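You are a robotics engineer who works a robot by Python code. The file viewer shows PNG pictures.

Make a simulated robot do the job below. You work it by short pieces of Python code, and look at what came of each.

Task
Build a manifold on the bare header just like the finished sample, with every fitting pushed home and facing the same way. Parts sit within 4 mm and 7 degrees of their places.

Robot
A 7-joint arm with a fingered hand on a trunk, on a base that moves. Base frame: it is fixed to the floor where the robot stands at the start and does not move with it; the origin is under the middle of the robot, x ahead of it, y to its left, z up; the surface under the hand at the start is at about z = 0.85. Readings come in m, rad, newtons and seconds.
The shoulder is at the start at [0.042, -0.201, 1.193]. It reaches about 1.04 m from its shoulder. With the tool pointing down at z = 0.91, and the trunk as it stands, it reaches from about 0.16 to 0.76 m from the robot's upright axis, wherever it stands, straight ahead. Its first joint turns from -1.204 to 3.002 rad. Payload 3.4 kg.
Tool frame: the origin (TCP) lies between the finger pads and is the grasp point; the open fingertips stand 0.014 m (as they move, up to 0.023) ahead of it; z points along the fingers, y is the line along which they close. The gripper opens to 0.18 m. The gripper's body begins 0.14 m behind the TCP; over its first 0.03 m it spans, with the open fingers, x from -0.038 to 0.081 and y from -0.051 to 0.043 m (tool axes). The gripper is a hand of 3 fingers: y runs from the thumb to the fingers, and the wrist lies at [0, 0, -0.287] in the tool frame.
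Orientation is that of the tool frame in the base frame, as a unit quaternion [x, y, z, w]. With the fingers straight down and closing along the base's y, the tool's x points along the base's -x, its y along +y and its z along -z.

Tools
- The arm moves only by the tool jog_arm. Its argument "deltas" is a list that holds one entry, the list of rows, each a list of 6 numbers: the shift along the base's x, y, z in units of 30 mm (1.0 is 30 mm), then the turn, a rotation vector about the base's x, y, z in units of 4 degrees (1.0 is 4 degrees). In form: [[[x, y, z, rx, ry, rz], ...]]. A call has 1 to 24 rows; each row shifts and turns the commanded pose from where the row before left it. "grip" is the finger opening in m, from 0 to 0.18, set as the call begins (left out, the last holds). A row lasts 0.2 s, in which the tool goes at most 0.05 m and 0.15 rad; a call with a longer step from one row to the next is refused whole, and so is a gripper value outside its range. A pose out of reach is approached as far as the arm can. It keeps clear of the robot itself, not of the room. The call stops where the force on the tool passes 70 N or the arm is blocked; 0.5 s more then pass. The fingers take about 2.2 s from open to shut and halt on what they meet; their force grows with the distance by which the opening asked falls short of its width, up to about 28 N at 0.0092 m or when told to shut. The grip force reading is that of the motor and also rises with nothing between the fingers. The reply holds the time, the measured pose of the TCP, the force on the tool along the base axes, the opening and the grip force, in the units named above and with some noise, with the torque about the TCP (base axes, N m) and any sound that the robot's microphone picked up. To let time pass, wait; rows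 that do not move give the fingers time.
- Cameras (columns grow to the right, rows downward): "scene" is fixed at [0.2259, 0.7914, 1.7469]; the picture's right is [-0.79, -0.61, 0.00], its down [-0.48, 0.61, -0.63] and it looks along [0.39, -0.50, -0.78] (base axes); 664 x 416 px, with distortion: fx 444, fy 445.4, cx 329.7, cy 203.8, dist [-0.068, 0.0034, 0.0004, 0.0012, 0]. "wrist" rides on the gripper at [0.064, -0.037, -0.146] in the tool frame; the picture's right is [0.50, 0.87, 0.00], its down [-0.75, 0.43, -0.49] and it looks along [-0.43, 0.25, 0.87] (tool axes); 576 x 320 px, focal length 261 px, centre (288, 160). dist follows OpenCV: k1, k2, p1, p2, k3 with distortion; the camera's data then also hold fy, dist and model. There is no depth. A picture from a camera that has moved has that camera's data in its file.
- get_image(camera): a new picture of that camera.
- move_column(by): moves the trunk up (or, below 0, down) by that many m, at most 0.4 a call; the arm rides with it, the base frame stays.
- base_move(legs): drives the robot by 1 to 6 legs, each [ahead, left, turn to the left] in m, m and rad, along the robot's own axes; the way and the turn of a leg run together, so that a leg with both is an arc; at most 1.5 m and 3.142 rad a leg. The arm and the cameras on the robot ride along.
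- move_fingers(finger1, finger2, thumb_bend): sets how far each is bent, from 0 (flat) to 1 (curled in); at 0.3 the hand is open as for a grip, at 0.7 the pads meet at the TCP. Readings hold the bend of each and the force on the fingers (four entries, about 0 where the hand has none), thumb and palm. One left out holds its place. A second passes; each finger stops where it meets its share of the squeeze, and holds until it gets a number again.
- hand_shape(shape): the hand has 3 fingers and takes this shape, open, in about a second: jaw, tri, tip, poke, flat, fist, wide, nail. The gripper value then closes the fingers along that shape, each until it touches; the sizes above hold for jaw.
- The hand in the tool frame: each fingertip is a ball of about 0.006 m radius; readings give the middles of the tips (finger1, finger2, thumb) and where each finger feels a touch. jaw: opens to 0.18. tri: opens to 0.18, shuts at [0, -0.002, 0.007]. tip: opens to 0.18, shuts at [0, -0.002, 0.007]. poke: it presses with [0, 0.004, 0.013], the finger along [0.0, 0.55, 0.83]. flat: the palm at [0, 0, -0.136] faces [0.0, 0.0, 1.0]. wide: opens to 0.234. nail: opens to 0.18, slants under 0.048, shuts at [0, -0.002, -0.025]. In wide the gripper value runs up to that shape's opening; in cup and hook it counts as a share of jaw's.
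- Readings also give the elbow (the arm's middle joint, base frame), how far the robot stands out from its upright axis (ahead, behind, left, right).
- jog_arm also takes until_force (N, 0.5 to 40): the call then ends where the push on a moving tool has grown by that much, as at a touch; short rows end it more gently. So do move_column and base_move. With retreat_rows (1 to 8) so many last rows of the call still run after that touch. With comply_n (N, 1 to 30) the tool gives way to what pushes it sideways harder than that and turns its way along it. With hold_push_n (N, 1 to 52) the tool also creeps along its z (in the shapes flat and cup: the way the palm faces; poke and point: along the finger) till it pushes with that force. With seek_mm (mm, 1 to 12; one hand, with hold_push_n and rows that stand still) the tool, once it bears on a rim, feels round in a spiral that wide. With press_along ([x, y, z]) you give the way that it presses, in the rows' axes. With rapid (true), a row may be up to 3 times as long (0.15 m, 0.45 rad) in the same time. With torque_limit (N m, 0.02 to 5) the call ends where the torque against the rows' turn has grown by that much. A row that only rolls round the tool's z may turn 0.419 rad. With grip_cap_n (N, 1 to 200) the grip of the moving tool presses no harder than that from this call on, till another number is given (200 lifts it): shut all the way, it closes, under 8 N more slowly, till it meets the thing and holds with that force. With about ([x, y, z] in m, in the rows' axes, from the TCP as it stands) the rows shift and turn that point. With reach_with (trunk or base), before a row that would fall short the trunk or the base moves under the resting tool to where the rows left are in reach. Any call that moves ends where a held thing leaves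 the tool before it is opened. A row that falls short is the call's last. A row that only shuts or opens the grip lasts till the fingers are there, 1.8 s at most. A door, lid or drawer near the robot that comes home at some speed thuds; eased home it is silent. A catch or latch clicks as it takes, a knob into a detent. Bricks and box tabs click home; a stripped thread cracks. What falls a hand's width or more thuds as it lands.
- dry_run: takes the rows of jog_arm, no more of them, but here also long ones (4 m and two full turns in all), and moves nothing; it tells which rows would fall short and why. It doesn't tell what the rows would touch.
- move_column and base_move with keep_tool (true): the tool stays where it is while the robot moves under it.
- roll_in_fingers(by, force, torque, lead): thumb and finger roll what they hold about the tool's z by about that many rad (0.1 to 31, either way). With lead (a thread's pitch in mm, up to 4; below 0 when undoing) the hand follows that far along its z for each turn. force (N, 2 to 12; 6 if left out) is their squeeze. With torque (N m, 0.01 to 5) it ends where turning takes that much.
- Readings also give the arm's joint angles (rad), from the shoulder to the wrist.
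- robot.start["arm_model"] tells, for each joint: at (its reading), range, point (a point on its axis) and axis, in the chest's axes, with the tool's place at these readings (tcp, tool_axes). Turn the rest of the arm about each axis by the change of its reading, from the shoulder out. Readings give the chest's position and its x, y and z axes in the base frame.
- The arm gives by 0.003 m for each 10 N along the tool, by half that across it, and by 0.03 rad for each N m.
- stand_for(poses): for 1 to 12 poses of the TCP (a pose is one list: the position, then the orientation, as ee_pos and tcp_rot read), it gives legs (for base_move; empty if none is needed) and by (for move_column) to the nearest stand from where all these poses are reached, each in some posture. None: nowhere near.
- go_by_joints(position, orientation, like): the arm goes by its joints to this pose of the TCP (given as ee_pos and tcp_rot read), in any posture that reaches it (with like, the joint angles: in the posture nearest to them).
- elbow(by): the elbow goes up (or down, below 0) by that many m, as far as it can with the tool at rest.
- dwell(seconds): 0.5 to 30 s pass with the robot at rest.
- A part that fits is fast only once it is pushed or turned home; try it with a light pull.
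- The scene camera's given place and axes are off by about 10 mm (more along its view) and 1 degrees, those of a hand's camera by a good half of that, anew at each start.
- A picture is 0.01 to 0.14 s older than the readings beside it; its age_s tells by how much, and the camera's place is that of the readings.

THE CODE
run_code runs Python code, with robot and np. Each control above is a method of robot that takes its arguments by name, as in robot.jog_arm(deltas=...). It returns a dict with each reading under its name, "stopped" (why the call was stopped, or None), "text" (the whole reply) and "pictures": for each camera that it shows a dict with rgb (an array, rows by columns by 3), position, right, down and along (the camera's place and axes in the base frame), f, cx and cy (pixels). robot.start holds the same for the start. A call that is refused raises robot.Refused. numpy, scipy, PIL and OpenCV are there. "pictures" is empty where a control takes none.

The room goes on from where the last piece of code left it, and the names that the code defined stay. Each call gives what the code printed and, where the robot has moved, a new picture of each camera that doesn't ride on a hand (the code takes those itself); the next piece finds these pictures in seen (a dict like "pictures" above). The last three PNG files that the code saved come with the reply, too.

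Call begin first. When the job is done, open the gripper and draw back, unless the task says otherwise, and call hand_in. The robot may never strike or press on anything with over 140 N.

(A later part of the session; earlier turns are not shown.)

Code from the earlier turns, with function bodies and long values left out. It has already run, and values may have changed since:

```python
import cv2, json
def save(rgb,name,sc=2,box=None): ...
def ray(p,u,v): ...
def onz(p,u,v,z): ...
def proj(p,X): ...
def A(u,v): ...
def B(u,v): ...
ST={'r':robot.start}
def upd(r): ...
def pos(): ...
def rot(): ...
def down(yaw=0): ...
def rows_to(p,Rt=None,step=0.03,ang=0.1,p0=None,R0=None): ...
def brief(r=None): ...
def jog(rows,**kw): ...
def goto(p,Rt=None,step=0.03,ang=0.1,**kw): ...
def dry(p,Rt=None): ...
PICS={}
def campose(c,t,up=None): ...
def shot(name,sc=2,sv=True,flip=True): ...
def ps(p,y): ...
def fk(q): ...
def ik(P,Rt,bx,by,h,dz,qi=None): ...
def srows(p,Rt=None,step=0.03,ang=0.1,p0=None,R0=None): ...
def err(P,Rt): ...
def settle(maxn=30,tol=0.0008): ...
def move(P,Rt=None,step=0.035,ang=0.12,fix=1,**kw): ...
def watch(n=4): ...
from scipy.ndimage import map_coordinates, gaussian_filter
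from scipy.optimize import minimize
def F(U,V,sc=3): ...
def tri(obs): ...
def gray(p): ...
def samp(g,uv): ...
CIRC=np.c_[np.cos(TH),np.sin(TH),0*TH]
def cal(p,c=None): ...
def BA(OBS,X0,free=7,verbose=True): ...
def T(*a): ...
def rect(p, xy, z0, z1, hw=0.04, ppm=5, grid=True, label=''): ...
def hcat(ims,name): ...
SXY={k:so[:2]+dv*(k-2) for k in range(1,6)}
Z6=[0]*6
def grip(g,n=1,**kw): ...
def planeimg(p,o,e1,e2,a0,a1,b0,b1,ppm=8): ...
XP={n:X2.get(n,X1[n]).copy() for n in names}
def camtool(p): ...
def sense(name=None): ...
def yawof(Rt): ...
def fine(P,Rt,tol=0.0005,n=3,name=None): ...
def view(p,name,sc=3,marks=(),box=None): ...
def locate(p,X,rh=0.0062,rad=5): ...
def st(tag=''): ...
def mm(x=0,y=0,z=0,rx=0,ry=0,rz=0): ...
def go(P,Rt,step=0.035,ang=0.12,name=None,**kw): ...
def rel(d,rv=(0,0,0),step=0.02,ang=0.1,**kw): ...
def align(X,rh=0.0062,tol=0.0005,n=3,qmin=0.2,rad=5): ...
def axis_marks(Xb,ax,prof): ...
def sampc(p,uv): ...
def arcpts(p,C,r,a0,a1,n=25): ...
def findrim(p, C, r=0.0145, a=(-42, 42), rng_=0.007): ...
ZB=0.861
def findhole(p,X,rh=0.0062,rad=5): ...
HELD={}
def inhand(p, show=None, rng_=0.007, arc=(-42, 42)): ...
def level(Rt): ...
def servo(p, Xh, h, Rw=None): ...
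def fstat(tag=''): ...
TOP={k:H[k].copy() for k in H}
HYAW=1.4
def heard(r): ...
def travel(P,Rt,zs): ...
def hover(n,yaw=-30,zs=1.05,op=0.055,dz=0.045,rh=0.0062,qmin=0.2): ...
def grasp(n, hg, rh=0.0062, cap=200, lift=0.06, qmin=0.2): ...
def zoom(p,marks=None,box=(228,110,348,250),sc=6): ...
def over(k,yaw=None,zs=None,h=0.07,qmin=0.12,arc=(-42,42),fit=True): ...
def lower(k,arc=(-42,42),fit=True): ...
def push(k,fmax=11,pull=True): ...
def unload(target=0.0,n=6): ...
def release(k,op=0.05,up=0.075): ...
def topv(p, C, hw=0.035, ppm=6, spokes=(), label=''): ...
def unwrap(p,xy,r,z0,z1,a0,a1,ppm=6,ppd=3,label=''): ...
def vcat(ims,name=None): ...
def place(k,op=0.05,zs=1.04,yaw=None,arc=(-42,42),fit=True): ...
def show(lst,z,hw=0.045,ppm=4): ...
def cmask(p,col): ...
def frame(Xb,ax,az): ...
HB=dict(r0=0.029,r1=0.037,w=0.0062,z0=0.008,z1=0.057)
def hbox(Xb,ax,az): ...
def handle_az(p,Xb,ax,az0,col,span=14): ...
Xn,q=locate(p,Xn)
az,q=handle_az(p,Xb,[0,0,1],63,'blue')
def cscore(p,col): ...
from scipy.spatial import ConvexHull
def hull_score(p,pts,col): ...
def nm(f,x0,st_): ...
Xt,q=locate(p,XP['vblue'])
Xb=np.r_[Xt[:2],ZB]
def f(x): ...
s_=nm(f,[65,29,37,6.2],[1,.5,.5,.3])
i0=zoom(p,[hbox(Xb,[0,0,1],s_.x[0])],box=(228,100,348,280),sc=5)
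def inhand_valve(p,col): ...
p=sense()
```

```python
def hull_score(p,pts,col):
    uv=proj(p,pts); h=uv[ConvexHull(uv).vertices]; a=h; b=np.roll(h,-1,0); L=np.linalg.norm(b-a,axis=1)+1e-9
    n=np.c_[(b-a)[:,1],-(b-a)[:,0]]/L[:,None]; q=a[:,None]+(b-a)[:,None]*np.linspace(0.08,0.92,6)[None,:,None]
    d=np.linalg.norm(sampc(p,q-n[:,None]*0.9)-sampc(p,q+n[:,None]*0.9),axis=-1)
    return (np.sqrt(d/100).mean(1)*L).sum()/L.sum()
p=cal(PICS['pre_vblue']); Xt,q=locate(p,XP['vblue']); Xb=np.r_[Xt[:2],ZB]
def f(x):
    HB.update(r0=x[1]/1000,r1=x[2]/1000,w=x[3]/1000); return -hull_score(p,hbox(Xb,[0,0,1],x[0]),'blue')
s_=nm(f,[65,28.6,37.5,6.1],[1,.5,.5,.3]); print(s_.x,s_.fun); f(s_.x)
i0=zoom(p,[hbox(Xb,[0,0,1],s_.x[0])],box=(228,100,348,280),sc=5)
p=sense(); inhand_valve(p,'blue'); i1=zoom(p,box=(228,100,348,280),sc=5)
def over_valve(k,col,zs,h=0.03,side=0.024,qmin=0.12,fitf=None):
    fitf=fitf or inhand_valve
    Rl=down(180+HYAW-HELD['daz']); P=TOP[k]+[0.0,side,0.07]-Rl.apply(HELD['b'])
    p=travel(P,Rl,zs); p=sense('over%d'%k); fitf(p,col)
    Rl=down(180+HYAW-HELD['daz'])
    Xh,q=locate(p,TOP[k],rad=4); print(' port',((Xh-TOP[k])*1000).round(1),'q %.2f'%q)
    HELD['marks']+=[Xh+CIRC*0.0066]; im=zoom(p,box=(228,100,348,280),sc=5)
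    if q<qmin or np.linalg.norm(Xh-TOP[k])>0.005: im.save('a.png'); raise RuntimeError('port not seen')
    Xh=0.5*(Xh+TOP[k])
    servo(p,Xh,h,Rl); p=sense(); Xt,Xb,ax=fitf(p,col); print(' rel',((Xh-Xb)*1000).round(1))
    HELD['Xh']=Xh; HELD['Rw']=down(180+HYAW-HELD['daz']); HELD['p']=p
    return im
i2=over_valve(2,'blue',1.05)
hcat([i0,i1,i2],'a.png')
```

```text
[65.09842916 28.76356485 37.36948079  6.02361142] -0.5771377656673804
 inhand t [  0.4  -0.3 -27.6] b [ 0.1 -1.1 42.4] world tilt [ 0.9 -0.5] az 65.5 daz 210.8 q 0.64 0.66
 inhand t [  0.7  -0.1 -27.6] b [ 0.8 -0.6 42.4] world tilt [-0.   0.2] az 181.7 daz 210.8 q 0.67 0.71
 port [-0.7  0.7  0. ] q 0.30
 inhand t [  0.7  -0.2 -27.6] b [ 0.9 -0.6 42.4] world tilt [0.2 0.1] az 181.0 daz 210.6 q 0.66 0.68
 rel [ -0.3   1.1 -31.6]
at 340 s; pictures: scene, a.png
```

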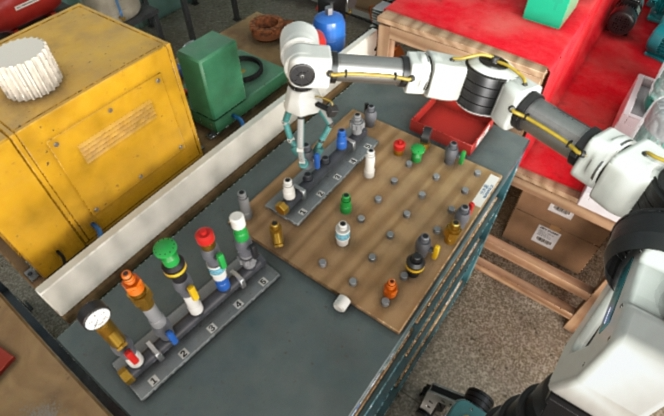

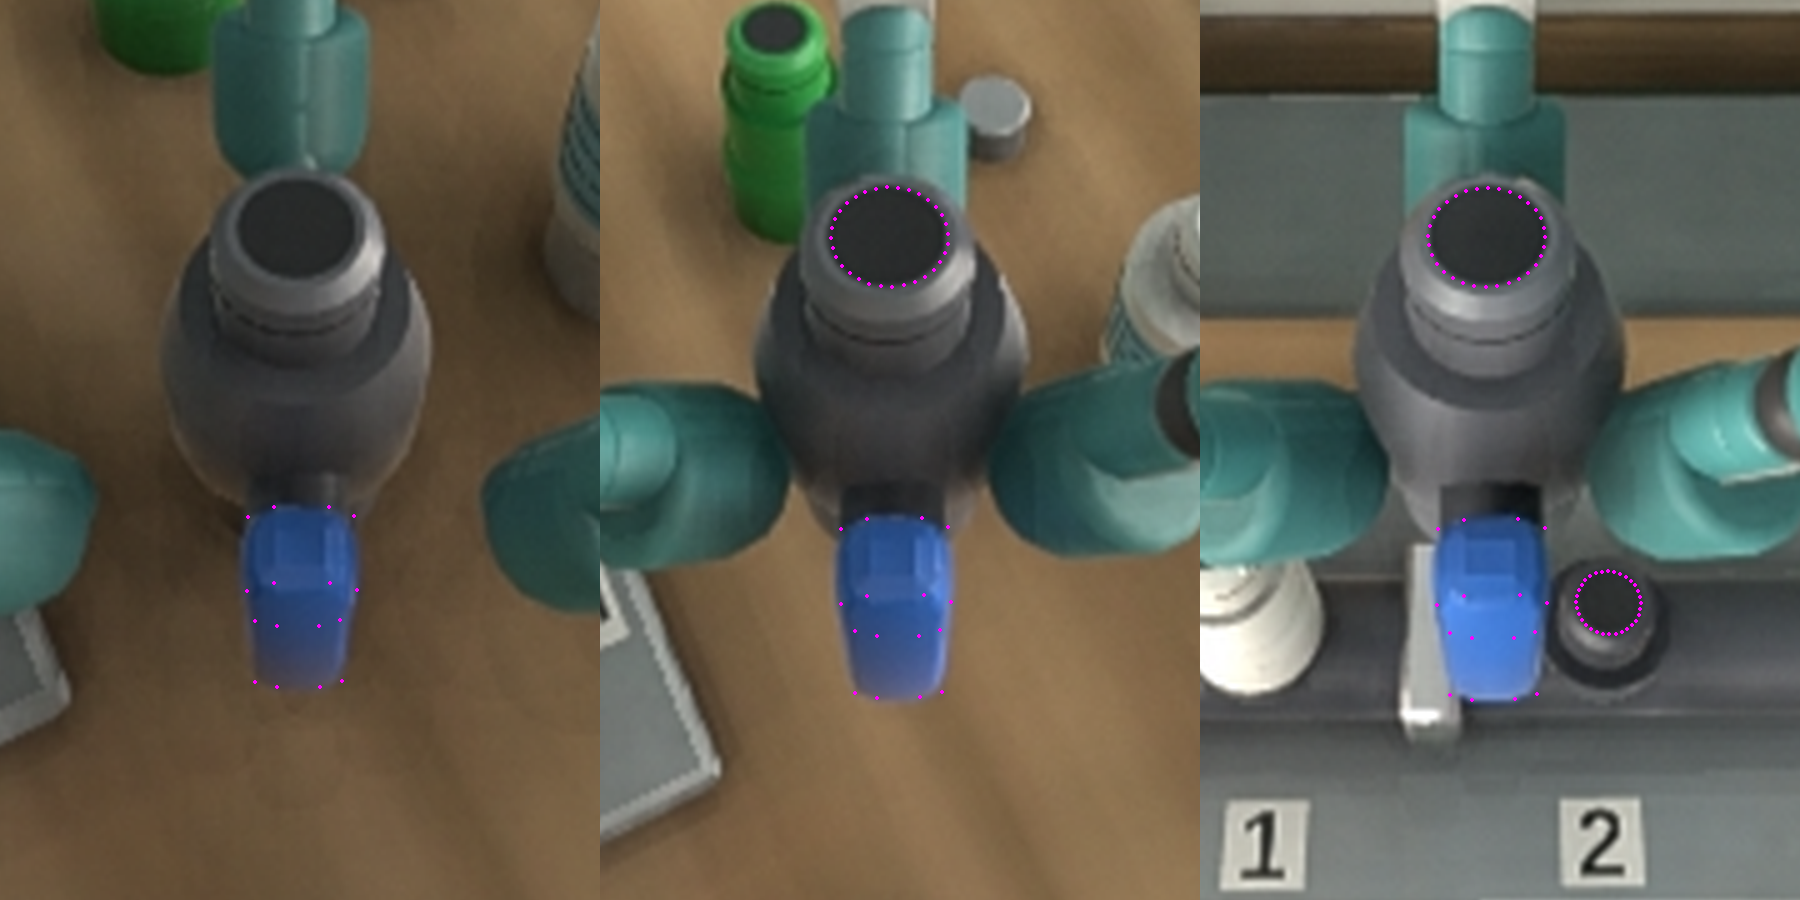

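```python
zb0=0.8915
ims=[]
for k,col,zo,vs in [(1,'red',0.042,('s1','s2')),(2,'blue',0,('s1','s2','s3')),(3,'yellow',0.074,('s1','s2','s3')),(4,'green',0.097,('s1','s2','s3')),(5,'black',0.046,('s1','s3','b1','b6'))]:
    out=[]
    for v in vs:
        p=cal(PICS[v]); Xb=np.r_[SXY[k],zb0+zo]
        f=lambda x:-hull_score(p,hbox(Xb+[0,0,x[1]/1000],[0,0,1],x[0]),col)
        b=min((nm(f,[176+d,0],[1.5,1]) for d in (-8,-4,0,4,8)),key=lambda s:s.fun); out.append((v,b.x.round(1).tolist(),round(-b.fun,2)))
    print(k,col,out)
```

```text
1 red [('s1', [173.6, 0.8], np.float64(0.75)), ('s2', [174.3, 1.4], np.float64(0.71))]
2 blue [('s1', [174.7, -5.2], np.float64(0.68)), ('s2', [175.4, -2.6], np.float64(0.67)), ('s3', [174.3, 1.8], np.float64(0.65))]
3 yellow [('s1', [176.1, 5.7], np.float64(0.82)), ('s2', [175.7, 3.7], np.float64(0.82)), ('s3', [175.5, 4.0], np.float64(0.69))]
4 green [('s1', [182.2, -2.3], np.float64(0.69)), ('s2', [173.7, 3.1], np.float64(0.68)), ('s3', [174.5, 1.4], np.float64(0.65))]
5 black [('s1', [177.6, 1.2], np.float64(0.67)), ('s3', [175.3, 1.5], np.float64(0.71)), ('b1', [169.8, 2.6], np.float64(0.54)), ('b6', [178.4, 1.5], np.float64(0.55))]
at 340 s; pictures: none, as the robot has not moved
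```

```python
def finish(k,op=0.06):
    p=lower(k,fit=False)
    ok=push(k)
    if ok: p=release(k,op=op)
    return sense()
def check_valve(p,k,col):
    Xt,q=locate(p,TOP[k]); Xb=Xt-[0,0,0.070]
    b=min((nm(lambda x:-hull_score(p,hbox(Xb,[0,0,1],x[0]),col),[181+d],[1.5]) for d in (-8,0,8)),key=lambda s:s.fun); print('handle az',b.x,b.fun)
    return zoom(p,[hbox(Xb,[0,0,1],b.x[0])],box=(188,120,388,300),sc=5)
p=finish(2); check_valve(p,2,'blue').save('a.png')
```

```text
near [ 1.5  0.1 -2.4]
STOPPED stopped in row 8: the force on the tool changed by as much as was asked; the commanded pose now lies on the row's line, as far along as the tool got
 d 3.9 [764.7 196.  956.9] F [0.12, -1.16, 5.05] T [-0.04, 0.03, 0.02] op 0.0337 stopped in row 8: the force on the tool changed by as much as was asked; the commanded pose now lies on the row's line, as far along as the tool got []
  d 4.1 F [ 0.45 -0.06  2.81] []
  d 5.0 F [ 0.23 -0.39  5.71] []
NO SNAP
handle az [173.796875] -0.5105307284383419
at 347 s; pictures: scene, a.png
```

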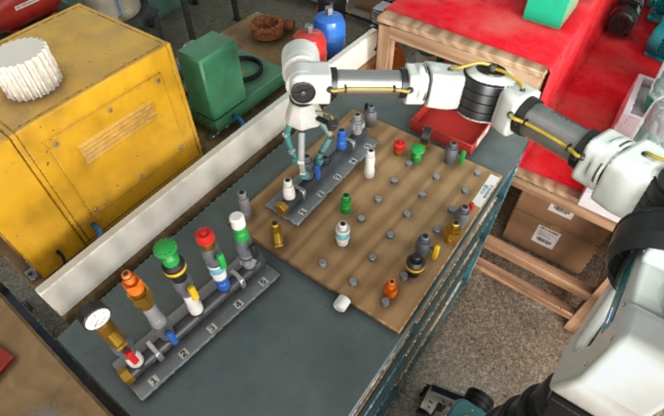

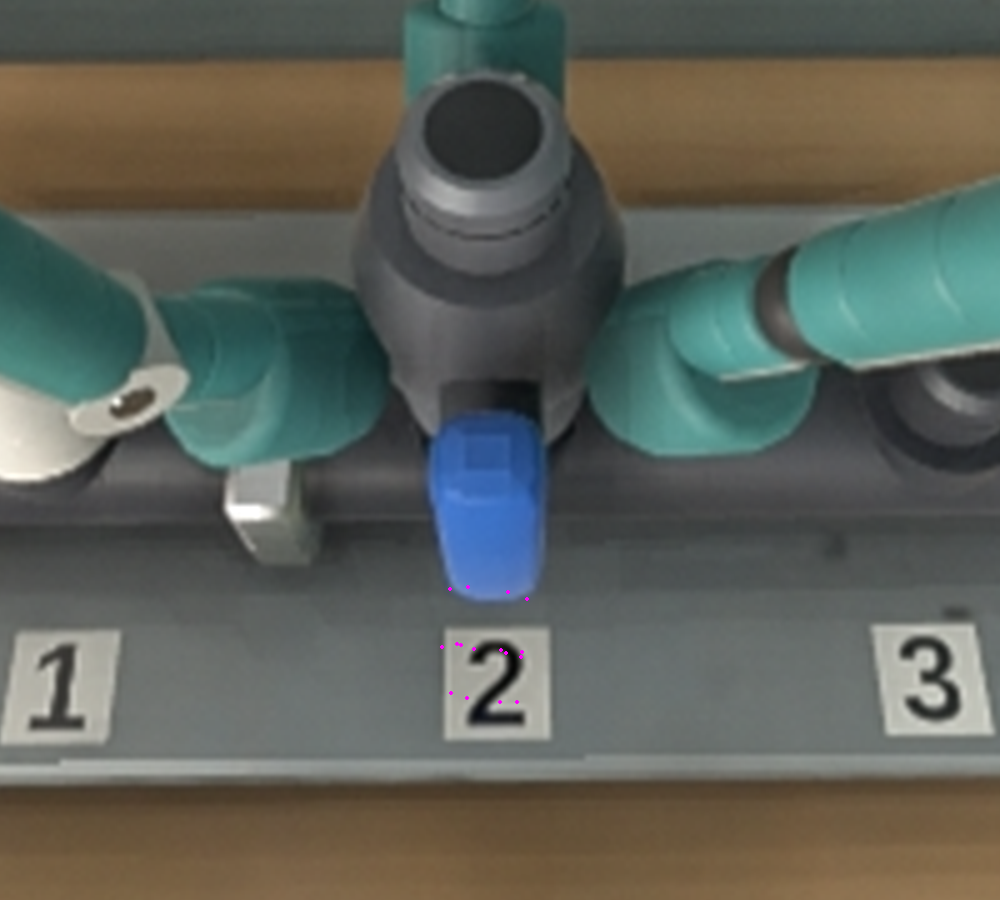

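```python
p=st('now'); Xt,Xb,ax=inhand_valve(p,'blue'); print(((HELD['Xh']-Xb)*1000).round(1),HELD['Xh'])
unload(0); p=st('unl'); Xt,Xb,ax=inhand_valve(p,'blue'); print(((HELD['Xh']-Xb)*1000).round(1))
r=jog([Z6]*4,hold_push_n=8,seek_mm=3); print(r['text'])
p=st('now'); Xt,Xb,ax=inhand_valve(p,'blue'); print(((HELD['Xh']-Xb)*1000).round(1))
zoom(p,box=(188,100,388,280),sc=5).save('a.png')
```

```text
now [764.8 196.5 955.9] [764.6 195.8 955.8] tilt [0.36 0.22] yaw -29.14 346.5
 inhand t [  0.3   0.7 -27.6] b [ 0.8 -0.7 42.4] world tilt [0.6 0.6] az 181.6 daz 210.7 q 0.64 0.66
[-0.5 -0.8  4.9] [0.76348373 0.19569009 0.91844388]
unl [765.  195.8 956. ] [764.5 196.5 956. ] tilt [0.21 0.29] yaw -29.25 348.8
 inhand t [  0.5  -0.8 -27.6] b [ 0.9 -1.2 42.4] world tilt [ 0.3 -0.1] az 181.4 daz 210.6 q 0.68 0.66
[-0.2  0.3  4.8]
t: 366.1
ee_pos: [0.7651, 0.1976, 0.9494]
tcp_rot: [0.248, 0.969, -0.006, -0.002]
wrist_force: [1.4, -3.6, 4.2]
mean force: [0.36, 0.04, 4.51]
ft_torque: [-0.09, -0.06, -0.01]
opening: 0.0346
gripper_force: 28.2
shape: jaw
bend: [0.64, 0.64, 0.62]
finger forces: [26.7, 23.7, 0.0, 0.0, 30.0, 0.0]
fingertips: [[0.0169, 0.0094, 0.0056], [-0.0169, 0.0101, 0.0059], [0.0004, -0.0221, 0.006]]
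touch: [[0.0151, 0.0082, 0.0059], [-0.0146, 0.008, 0.0056], [0.0, -0.0193, 0.0053]]
joint angles: [1.513, 0.368, -1.401, 1.119, 1.426, -1.669, -0.335]
elbow: [0.433, 0.0417, 1.2159]
joints allow a turn about the tool's z of: [3.316, -2.618]
the tool went since the first touch: [0.0006, 0.0014, -0.0049]
trunk travel left (down, up): [-0.351, 0.191]
robot x, y, heading: [0.033, 0.3555, -0.005]
stands out: [0.801, 0.283, 0.269, 0.394]
chest position: [0.0503, 0.3484, 1.2431]
chest axes: [[0.9992, -0.0024, -0.0394], [0.0026, 1.0, 0.0042], [0.0394, -0.0043, 0.9992]]
now [765.9 199.3 950.5] [765.1 197.6 949.4] tilt [-0.48 -0.65] yaw -28.80 366.1
 inhand t [  0.4  -0.7 -27.6] b [ 0.3 -2.4 42.4] world tilt [1.1 1.9] az 181.0 daz 209.8 q 0.68 0.63
[-0.6 -1.2 10.3]
at 366 s; pictures: scene, a.png
```

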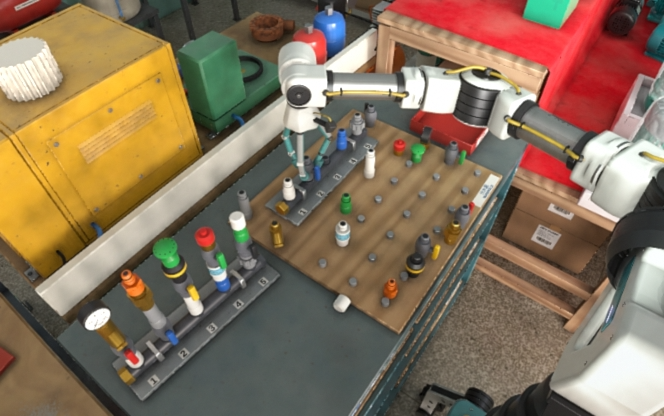

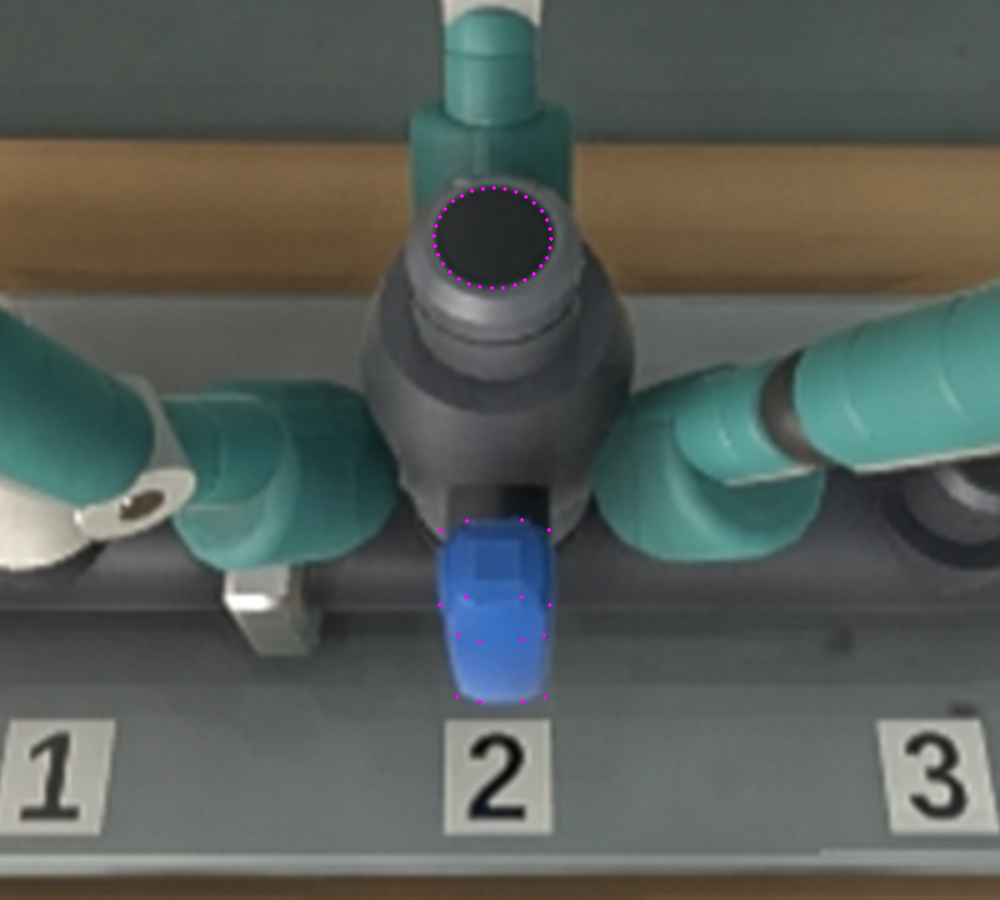

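```python
servo(p,np.r_[HELD['Xh'][:2]+[0.0003,0.0005],Xb[2]],0,down(180+HYAW-210.4)); jog([Z6]*3); fstat('recentred')
p=st('now'); Xt,Xb,ax=inhand_valve(p,'blue'); print(((HELD['Xh']-Xb)*1000).round(1))
def push2(fmax=13):
    Xh=HELD['Xh']; snapped=False
    def depth(): return (Xh[2]-(pos()+rot().apply(HELD['b']))[2])*1000
    for i in range(16):
        r=jog([mm(0,0,-1),mm(0,0,-1),Z6,Z6,Z6]); f=np.array(r['mean force']); snapped|=any('snap' in h for h in heard(r))
        print('  d %.1f F'%depth(),f,heard(r))
        if f[2]>fmax or np.linalg.norm(f[:2])>8: break
    return snapped
print(push2())
p=st('now'); Xt,Xb,ax=inhand_valve(p,'blue'); print(((HELD['Xh']-Xb)*1000).round(1))
```

```text
recentred [765.1 196.1 950.5] F [2.58, -2.93, 2.91] T [-0.19, -0.05, -0.01] op 0.0347 None []
now [764.2 196.8 952. ] [765.1 196.1 950.5] tilt [0.52 1.05] yaw -28.80 368.7
 inhand t [  0.7  -0.1 -27.6] b [ 0.2 -2.  42.3] world tilt [-0.1  0.5] az 181.7 daz 210.5 q 0.64 0.64
[ 0.1 -0.3  8.8]
  d 10.5 F [ 1.79 -2.62  6.08] []
  d 10.8 F [ 1.2  -3.23  9.26] []
  d 12.5 F [ 0.98 -3.24 12.41] []
  d 12.9 F [ 1.   -3.58 14.32] []
False
now [763.5 196.9 948.3] [764.4 196.5 947.9] tilt [0.65 1.25] yaw -28.86 375.5
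 inhand t [  0.7  -0.3 -27.6] b [ 0.3 -2.3 42.3] world tilt [-0.1  0.4] az 181.9 daz 210.8 q 0.63 0.65
[ 0.9 -0.2 12.5]
at 375 s; pictures: scene
```

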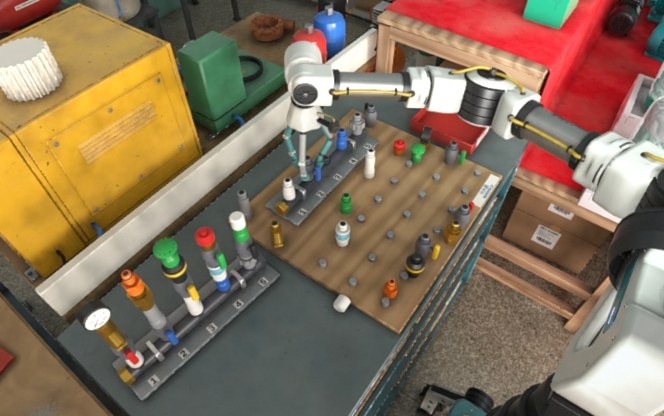

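```python
def relieve(n=4):
    for i in range(n):
        f=np.array(ST['r']['mean force'])
        if np.linalg.norm(f[:2])<1.3: break
        d=np.clip(f[:2]*0.3,-1.2,1.2); jog([mm(d[0],d[1],0),Z6,Z6,Z6]); fstat(' relieve')
relieve()
p=st('now'); Xt,Xb,ax=inhand_valve(p,'blue'); print(((HELD['Xh']-Xb)*1000).round(1))
print(push2(22))
p=st('now'); Xt,Xb,ax=inhand_valve(p,'blue'); print(((HELD['Xh']-Xb)*1000).round(1))
zoom(p,box=(188,100,388,280),sc=5).save('a.png')
```

```text
relieve [764.6 196.3 947.8] F [0.31, -2.77, 14.52] T [-0.12, -0.02, -0.01] op 0.0352 None []
 relieve [765.3 197.7 949.5] F [1.32, -1.81, 14.17] T [-0.08, 0.0, 0.02] op 0.0355 None []
 relieve [765.4 197.4 949.4] F [0.57, -0.83, 14.45] T [-0.07, -0.02, 0.0] op 0.0355 None []
now [764.6 197.1 948.9] [765.4 197.4 949.4] tilt [0.68 1.46] yaw -28.82 380.0
 inhand t [  0.3  -0.2 -27.6] b [ 0.4 -2.1 42.3] world tilt [ 0.2 -0.1] az 181.6 daz 210.4 q 0.65 0.66
[-0.2 -0.9 11.9]
  d 16.9 F [ 0.9  -0.16 11.96] ['heard: snap']
  d 17.1 F [ 0.46 -0.21 14.09] []
  d 17.4 F [ 0.15 -0.42 17.32] []
  d 16.2 F [-0.36 -0.82 19.05] []
  d 16.5 F [-2.29 -1.76 22.38] []
True
now [766.2 196.1 943.6] [764.3 196.  944.3] tilt [0.76 1.52] yaw -28.75 387.3
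 inhand t [ -0.2   1.1 -27.6] b [ 1.2 -1.7 42.3] world tilt [ 1.4 -0. ] az 182.1 daz 210.8 q 0.63 0.62
[-1.3 -0.6 17.2]
at 387 s; pictures: scene, a.png
```

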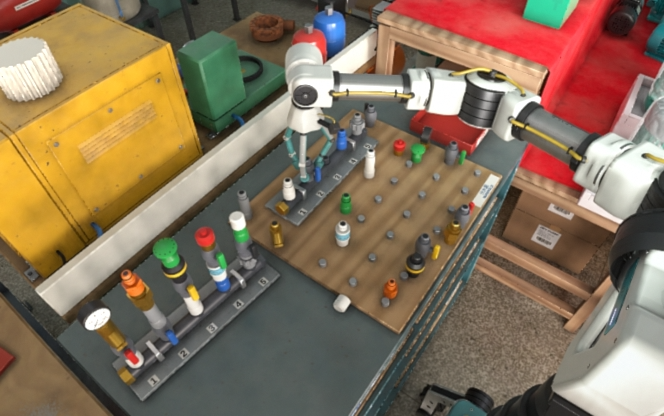

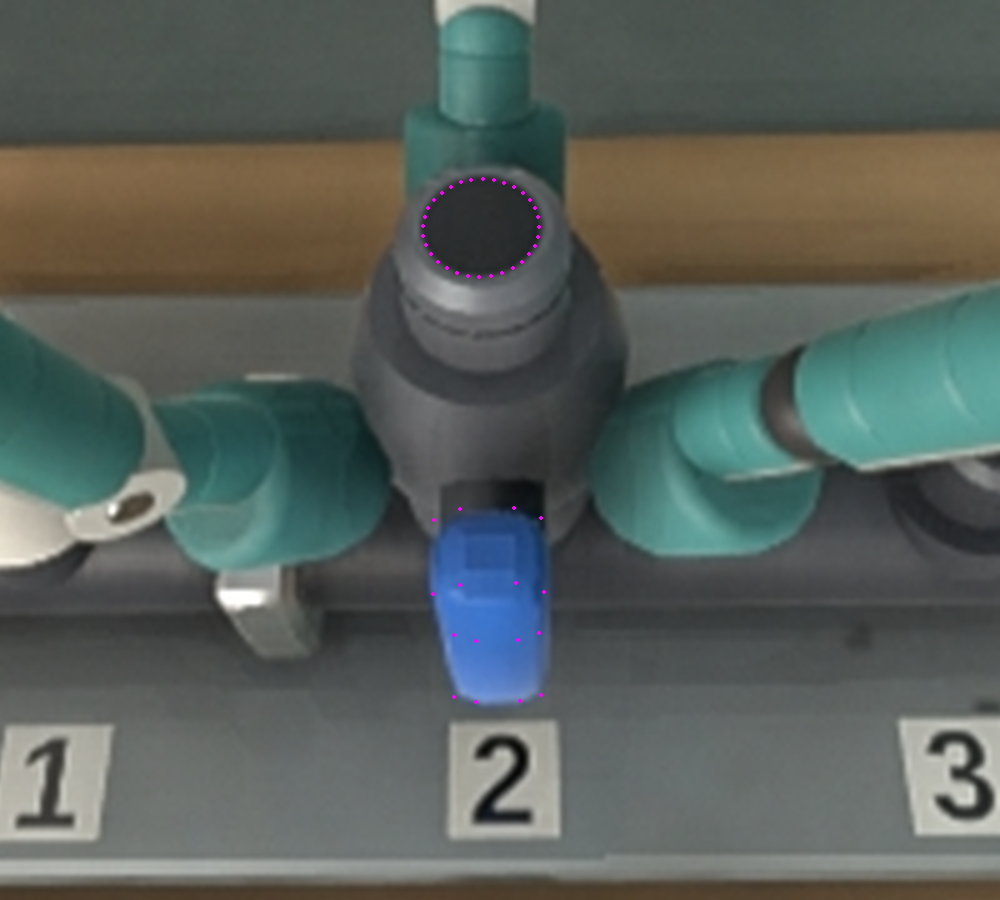

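```python
p=release(2,op=0.06); check_valve(p,2,'blue').save('a.png')
def push(k,fmax=27,first=True):
    Xh=HELD['Xh']; snapped=False; after=0
    def depth(): return (Xh[2]-(pos()+rot().apply(HELD['b']))[2])*1000
    if first:
        r=jog([mm(0,0,-2)]*5+[Z6]*3); snapped|=any('snap' in h for h in heard(r)); print('  d %.1f F'%depth(),r['mean force'],heard(r))
    for i in range(24):
        f=np.array(ST['r']['mean force']); d=np.clip(f[:2]*0.25,-1,1) if np.linalg.norm(f[:2])>1.8 else np.zeros(2)
        r=jog([mm(d[0],d[1],-1),mm(0,0,-1),Z6,Z6,Z6]); f=np.array(r['mean force']); snapped|=any('snap' in h for h in heard(r))
        print('  d %.1f F'%depth(),f,heard(r))
        if snapped:
            after+=1
            if after>=2 and f[2]>9: break
        if f[2]>fmax or np.linalg.norm(f[:2])>8 or r['stopped']: break
        if f[2]>8 and depth()<3: break
    HELD['snapped']=snapped
    if not snapped: print('NO SNAP')
    return snapped
```

```text
pull [1.26, -0.3, -3.81] rise 0.2 []
 top [-0.1  0.2  0. ] q 0.62 [0.76385799 0.19533333 0.97344388]
handle az [181.98046875] -0.6243188707597419
at 399 s; pictures: scene, a.png
```

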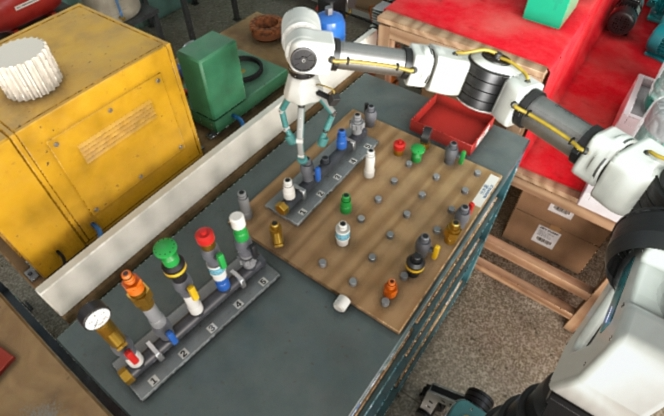

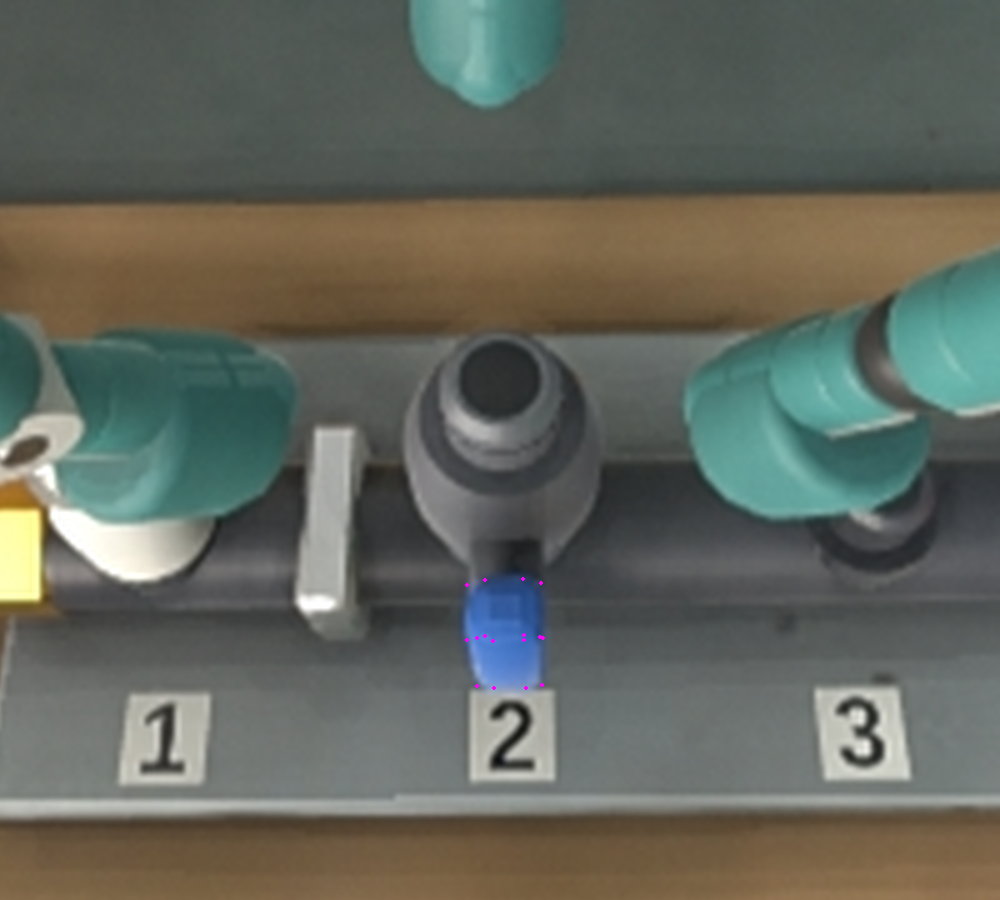

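```python
hover('wlong',zs=1.06)
p=grasp('wlong',0.052); inhand(p); zoom(p,box=(228,80,348,250)).save('b.png')
```

```text
align [1.  0.5] q 1.37
 align [-0.5  0.4] q 1.31
wlong moved by [1.5 1.  0. ]
 down [ 0.6  0.7 28.5] q 1.28 tcp z 0.9216 0.9203
 grip 0.0213 [17.2, 17.7, 0.1, 0.0, 18.3, 0.0] [[0.0111, 0.0078, 0.0077], [-0.0119, 0.008, 0.0075], [-0.0009, -0.0093, 0.006]] [0.02, -0.28, -0.43]
 lifted [666.4  55.3 979.5] F [-1.0, 0.6, -0.1] T [0.0, -0.01, 0.02] op 0.0209 None []
 inhand t [ -1.4   5.1 -30. ] b [-0.5 -0.5 59. ] world tilt [2.1 2.8] q 1.28 104
at 416 s; pictures: scene, b.png
```

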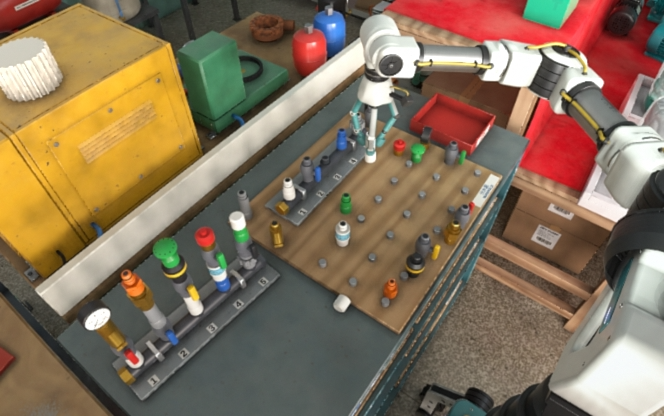

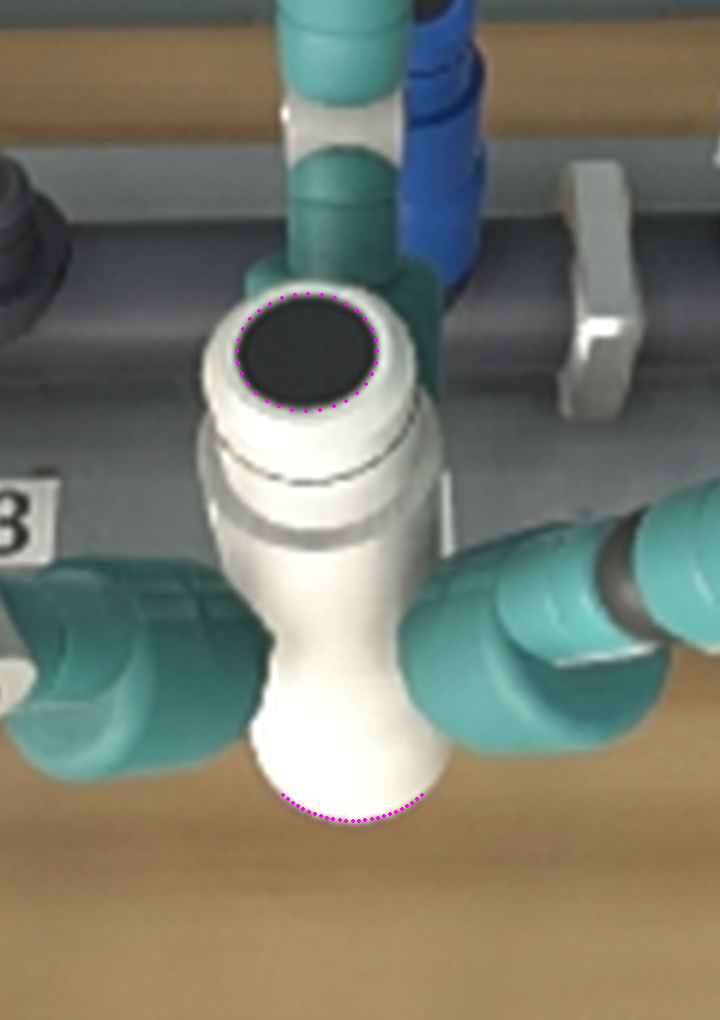

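```python
place(3,zs=1.06)
```

```text
inhand t [ -1.7   4.3 -30. ] b [-0.2  0.1 59. ] world tilt [2.2 2. ] q 1.26 160
 port [-0.3  1.6  0. ] q 0.41 rel [  0.2   1.5 -70.6]
 inhand t [ -1.7   3.4 -30. ] b [-0.2  0.2 59. ] world tilt [-0.3 -0.9] q 1.30 140
 port [-0.   0.6  0. ] q 0.26 rel [ -0.   -0.3 -70.5]
 inhand t [ -1.7   3.4 -30. ] b [-0.   0.1 59. ] world tilt [-0.2  0.1] q 1.28 174
 near [ 2.2  1.1 -2.3]
  d 6.2 F [-0.58, -0.44, 0.15] []
  d 8.8 F [-0.55 -0.91  0.17] []
  d 11.1 F [-0.93 -0.68  0.37] []
  d 13.0 F [-0.6  -0.68 -0.05] []
  d 15.0 F [-0.76 -0.62  0.2 ] []
  d 14.8 F [-1.03 -1.22  3.08] []
  d 15.0 F [-2.3  -1.53  6.49] ['heard: snap']
  d 15.2 F [-1.37 -2.68  9.38] []
 pull [-0.55, -2.07, -3.03] rise 0.5 []
 top [0.1 0.4 0. ] q 1.24 [0.76567654 0.12035538 0.99244388]
at 451 s; pictures: scene, a.png
```

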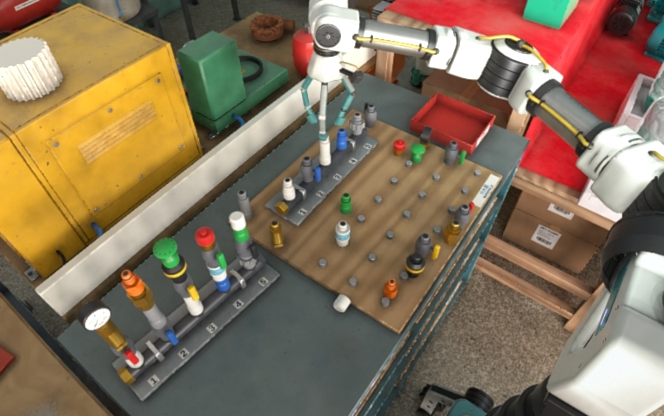

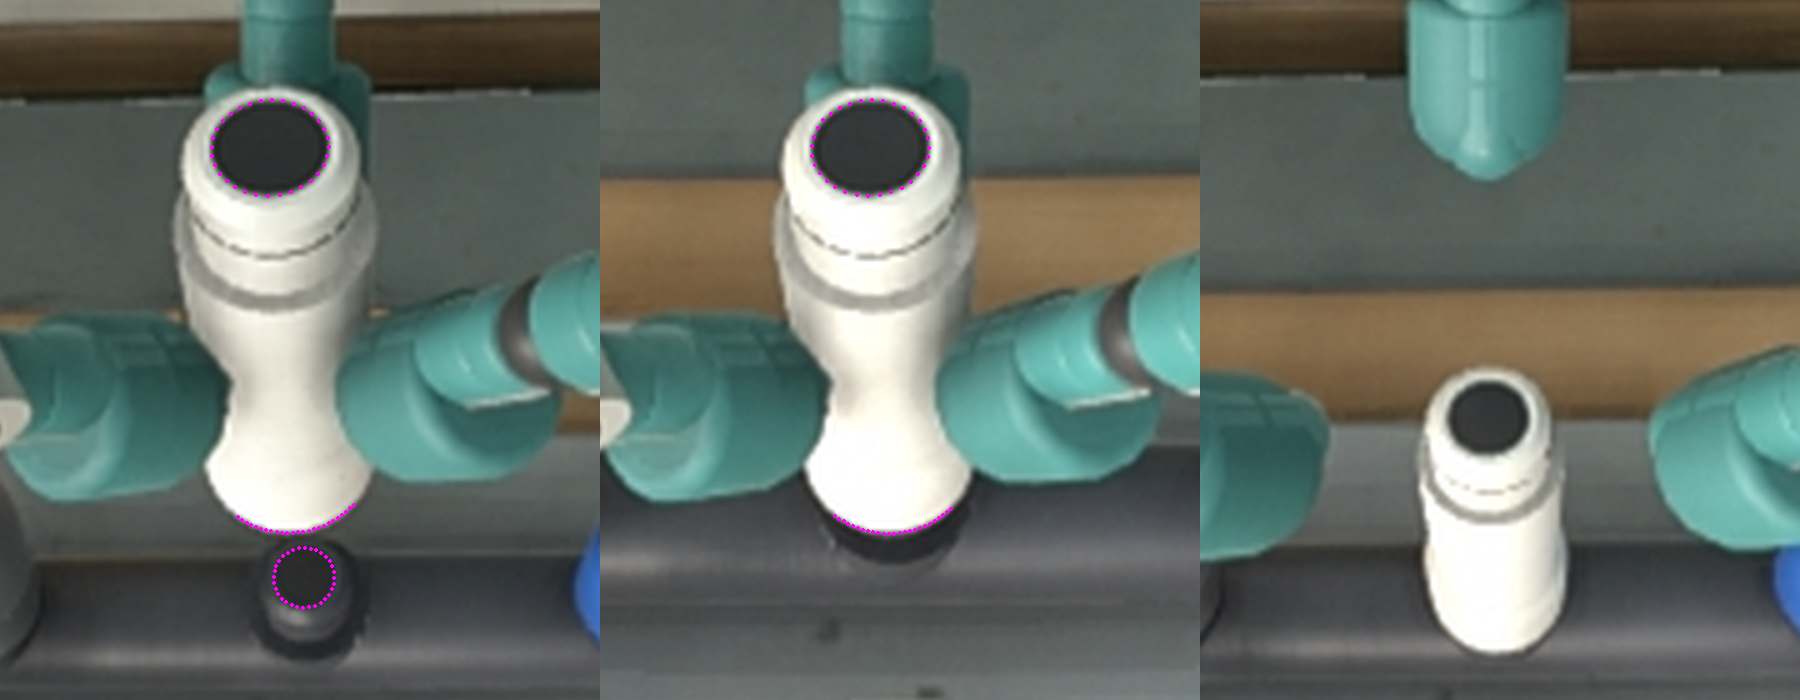

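```python
def camaz(p,xy): d=p['position'][:2]-xy[:2]; return np.degrees(np.arctan2(d[1],d[0]))%360
rows=[]
def uw(v,xy,z0):
    p=cal(PICS[v]); a=camaz(p,np.array(xy)); return unwrap(p,xy,0.0175,z0,z0+0.04,a-75,a+75,ppm=6,ppd=3,label=v)
vcat([hcat([uw(v,SXY[4],0.952) for v in('s1','s2','s3','b1')],None),hcat([uw(v,XP['filt'],0.880) for v in('b5','b6','c2','c4')],None),hcat([uw(v,XP['filt'],0.880) for v in('hv','pre_vblue','w1','pre_union')],None)],'a.png')
```

```text
at 451 s; pictures: a.png
```

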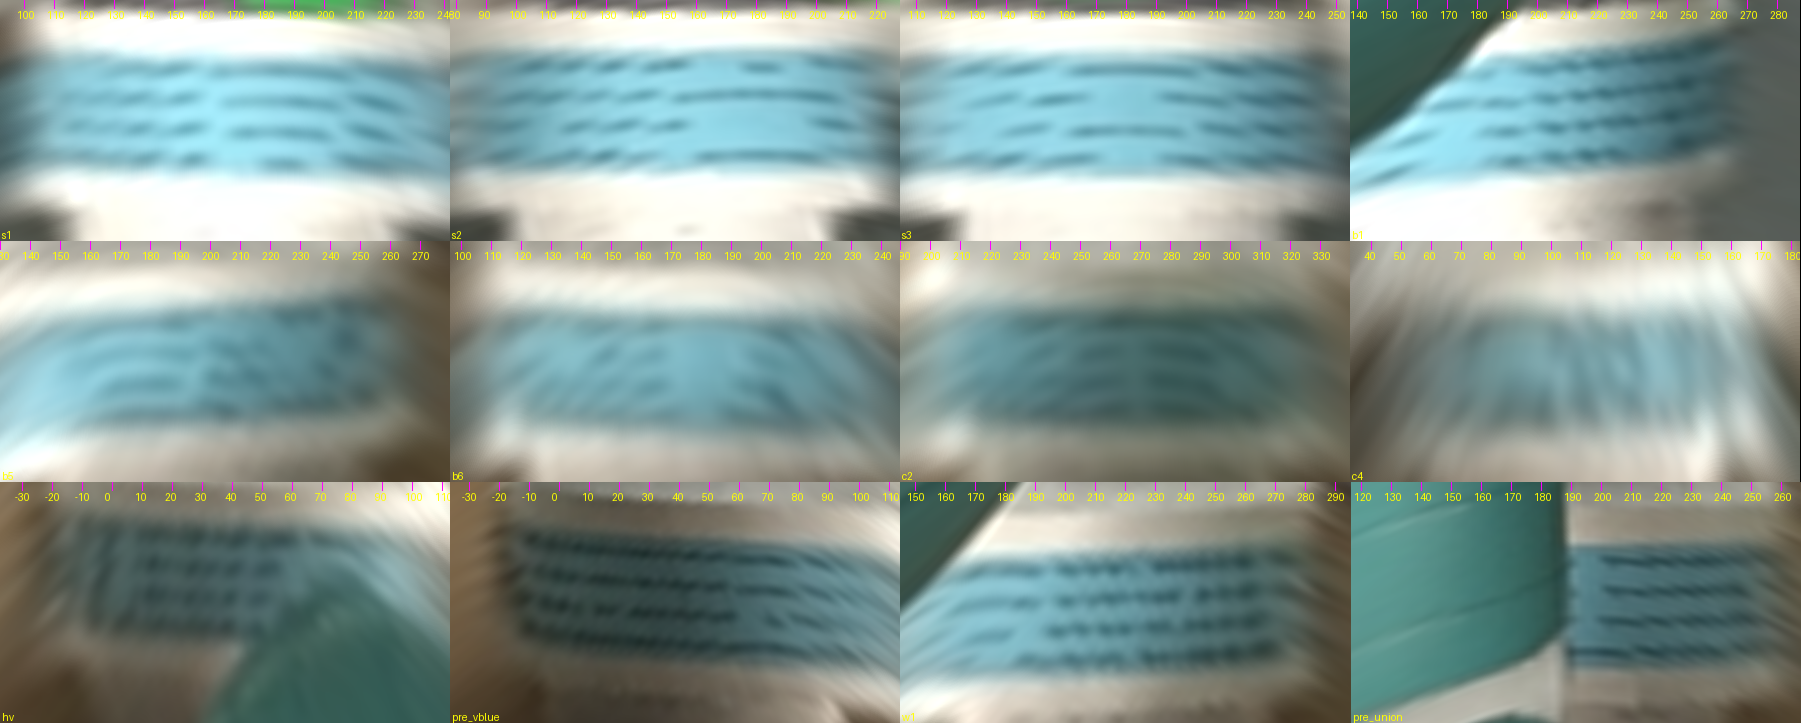

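```python
hover('filt',zs=1.07,op=0.06)
p=grasp('filt',0.038); inhand(p); zoom(p,box=(228,80,348,250)).save('b.png')
```

```text
align [-0.5  0.5] q 1.25
 align [-0.1  0.7] q 1.26
 align [-0.1  0. ] q 1.24
filt moved by [ 0.4 -0.5  0. ]
 down [ 0.6 -0.1 25. ] q 1.33 tcp z 0.9055 0.9062
 grip 0.028 [18.4, 19.5, 0.1, 0.0, 20.6, 0.0] [[0.0139, 0.0079, 0.0068], [-0.0154, 0.0113, 0.007], [-0.0006, -0.0152, 0.0068]] [-0.02, -0.13, 0.22]
 lifted [590.  278.7 966.2] F [0.1, -0.4, -0.3] T [0.01, 0.03, -0.02] op 0.0282 None []
 inhand t [ -2.2   1.7 -25.1] b [-1.2  0.2 44.9] world tilt [1.2 0.9] q 1.26 110
at 467 s; pictures: scene, b.png
```

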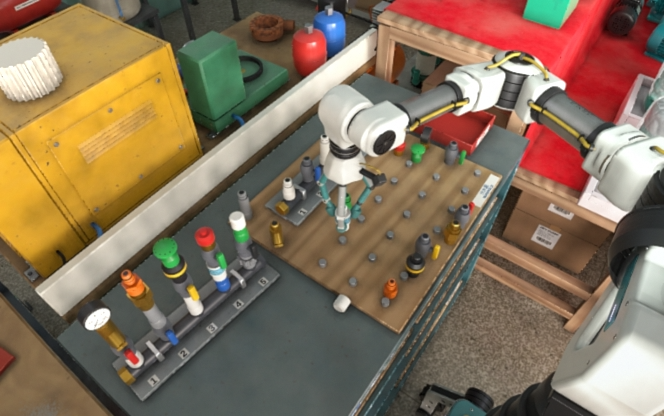

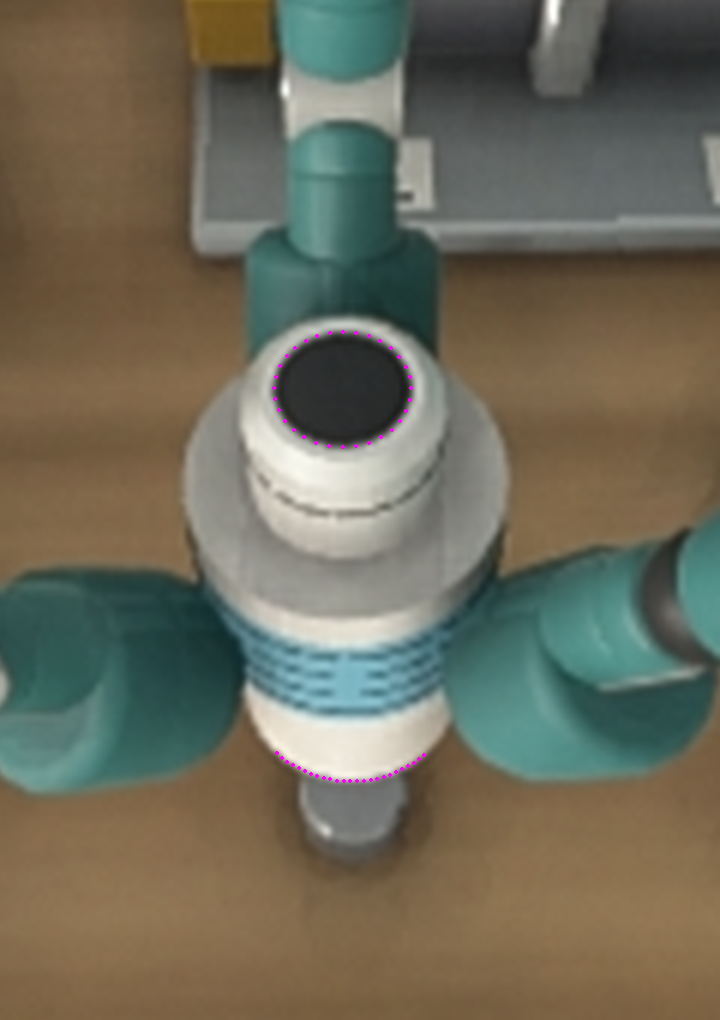

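```python
place(4,zs=1.08,op=0.055)
```

```text
inhand t [ -2.5   0.6 -25.1] b [-0.2  0.6 44.9] world tilt [ 1.7 -0.7] q 1.36 129
 port [-0.3  0.   0. ] q 0.84 rel [  0.7   0.3 -70.9]
 inhand t [ -2.7   0.5 -25.1] b [-0.3  0.5 44.9] world tilt [ 0.1 -0.2] q 1.37 122
 port [0.2 0.4 0. ] q 0.81 rel [  0.4   0.4 -69.4]
 inhand t [ -2.6   0.8 -25.1] b [-0.2  0.3 44.9] world tilt [0.2 0.5] q 1.33 123
 near [-0.5 -1.1 -3.9]
  d 7.6 F [-1.25, 0.62, 0.21] []
  d 8.4 F [-1.06  0.59  0.14] []
  d 10.2 F [-1.2   0.42  0.03] []
  d 11.7 F [-1.03  0.71  0.01] []
  d 13.5 F [-0.54  0.09 -0.07] []
  d 14.4 F [-1.19  0.2   3.36] []
  d 14.4 F [-1.81 -0.43  6.37] ['heard: snap']
  d 14.5 F [ 0.06 -0.31  9.34] []
 pull [1.43, 0.3, -3.41] rise 0.0 []
 top [-0.2  0.7  0. ] q 1.38 [0.76749509 0.04537743 1.01544388]
at 512 s; pictures: scene, a.png
```

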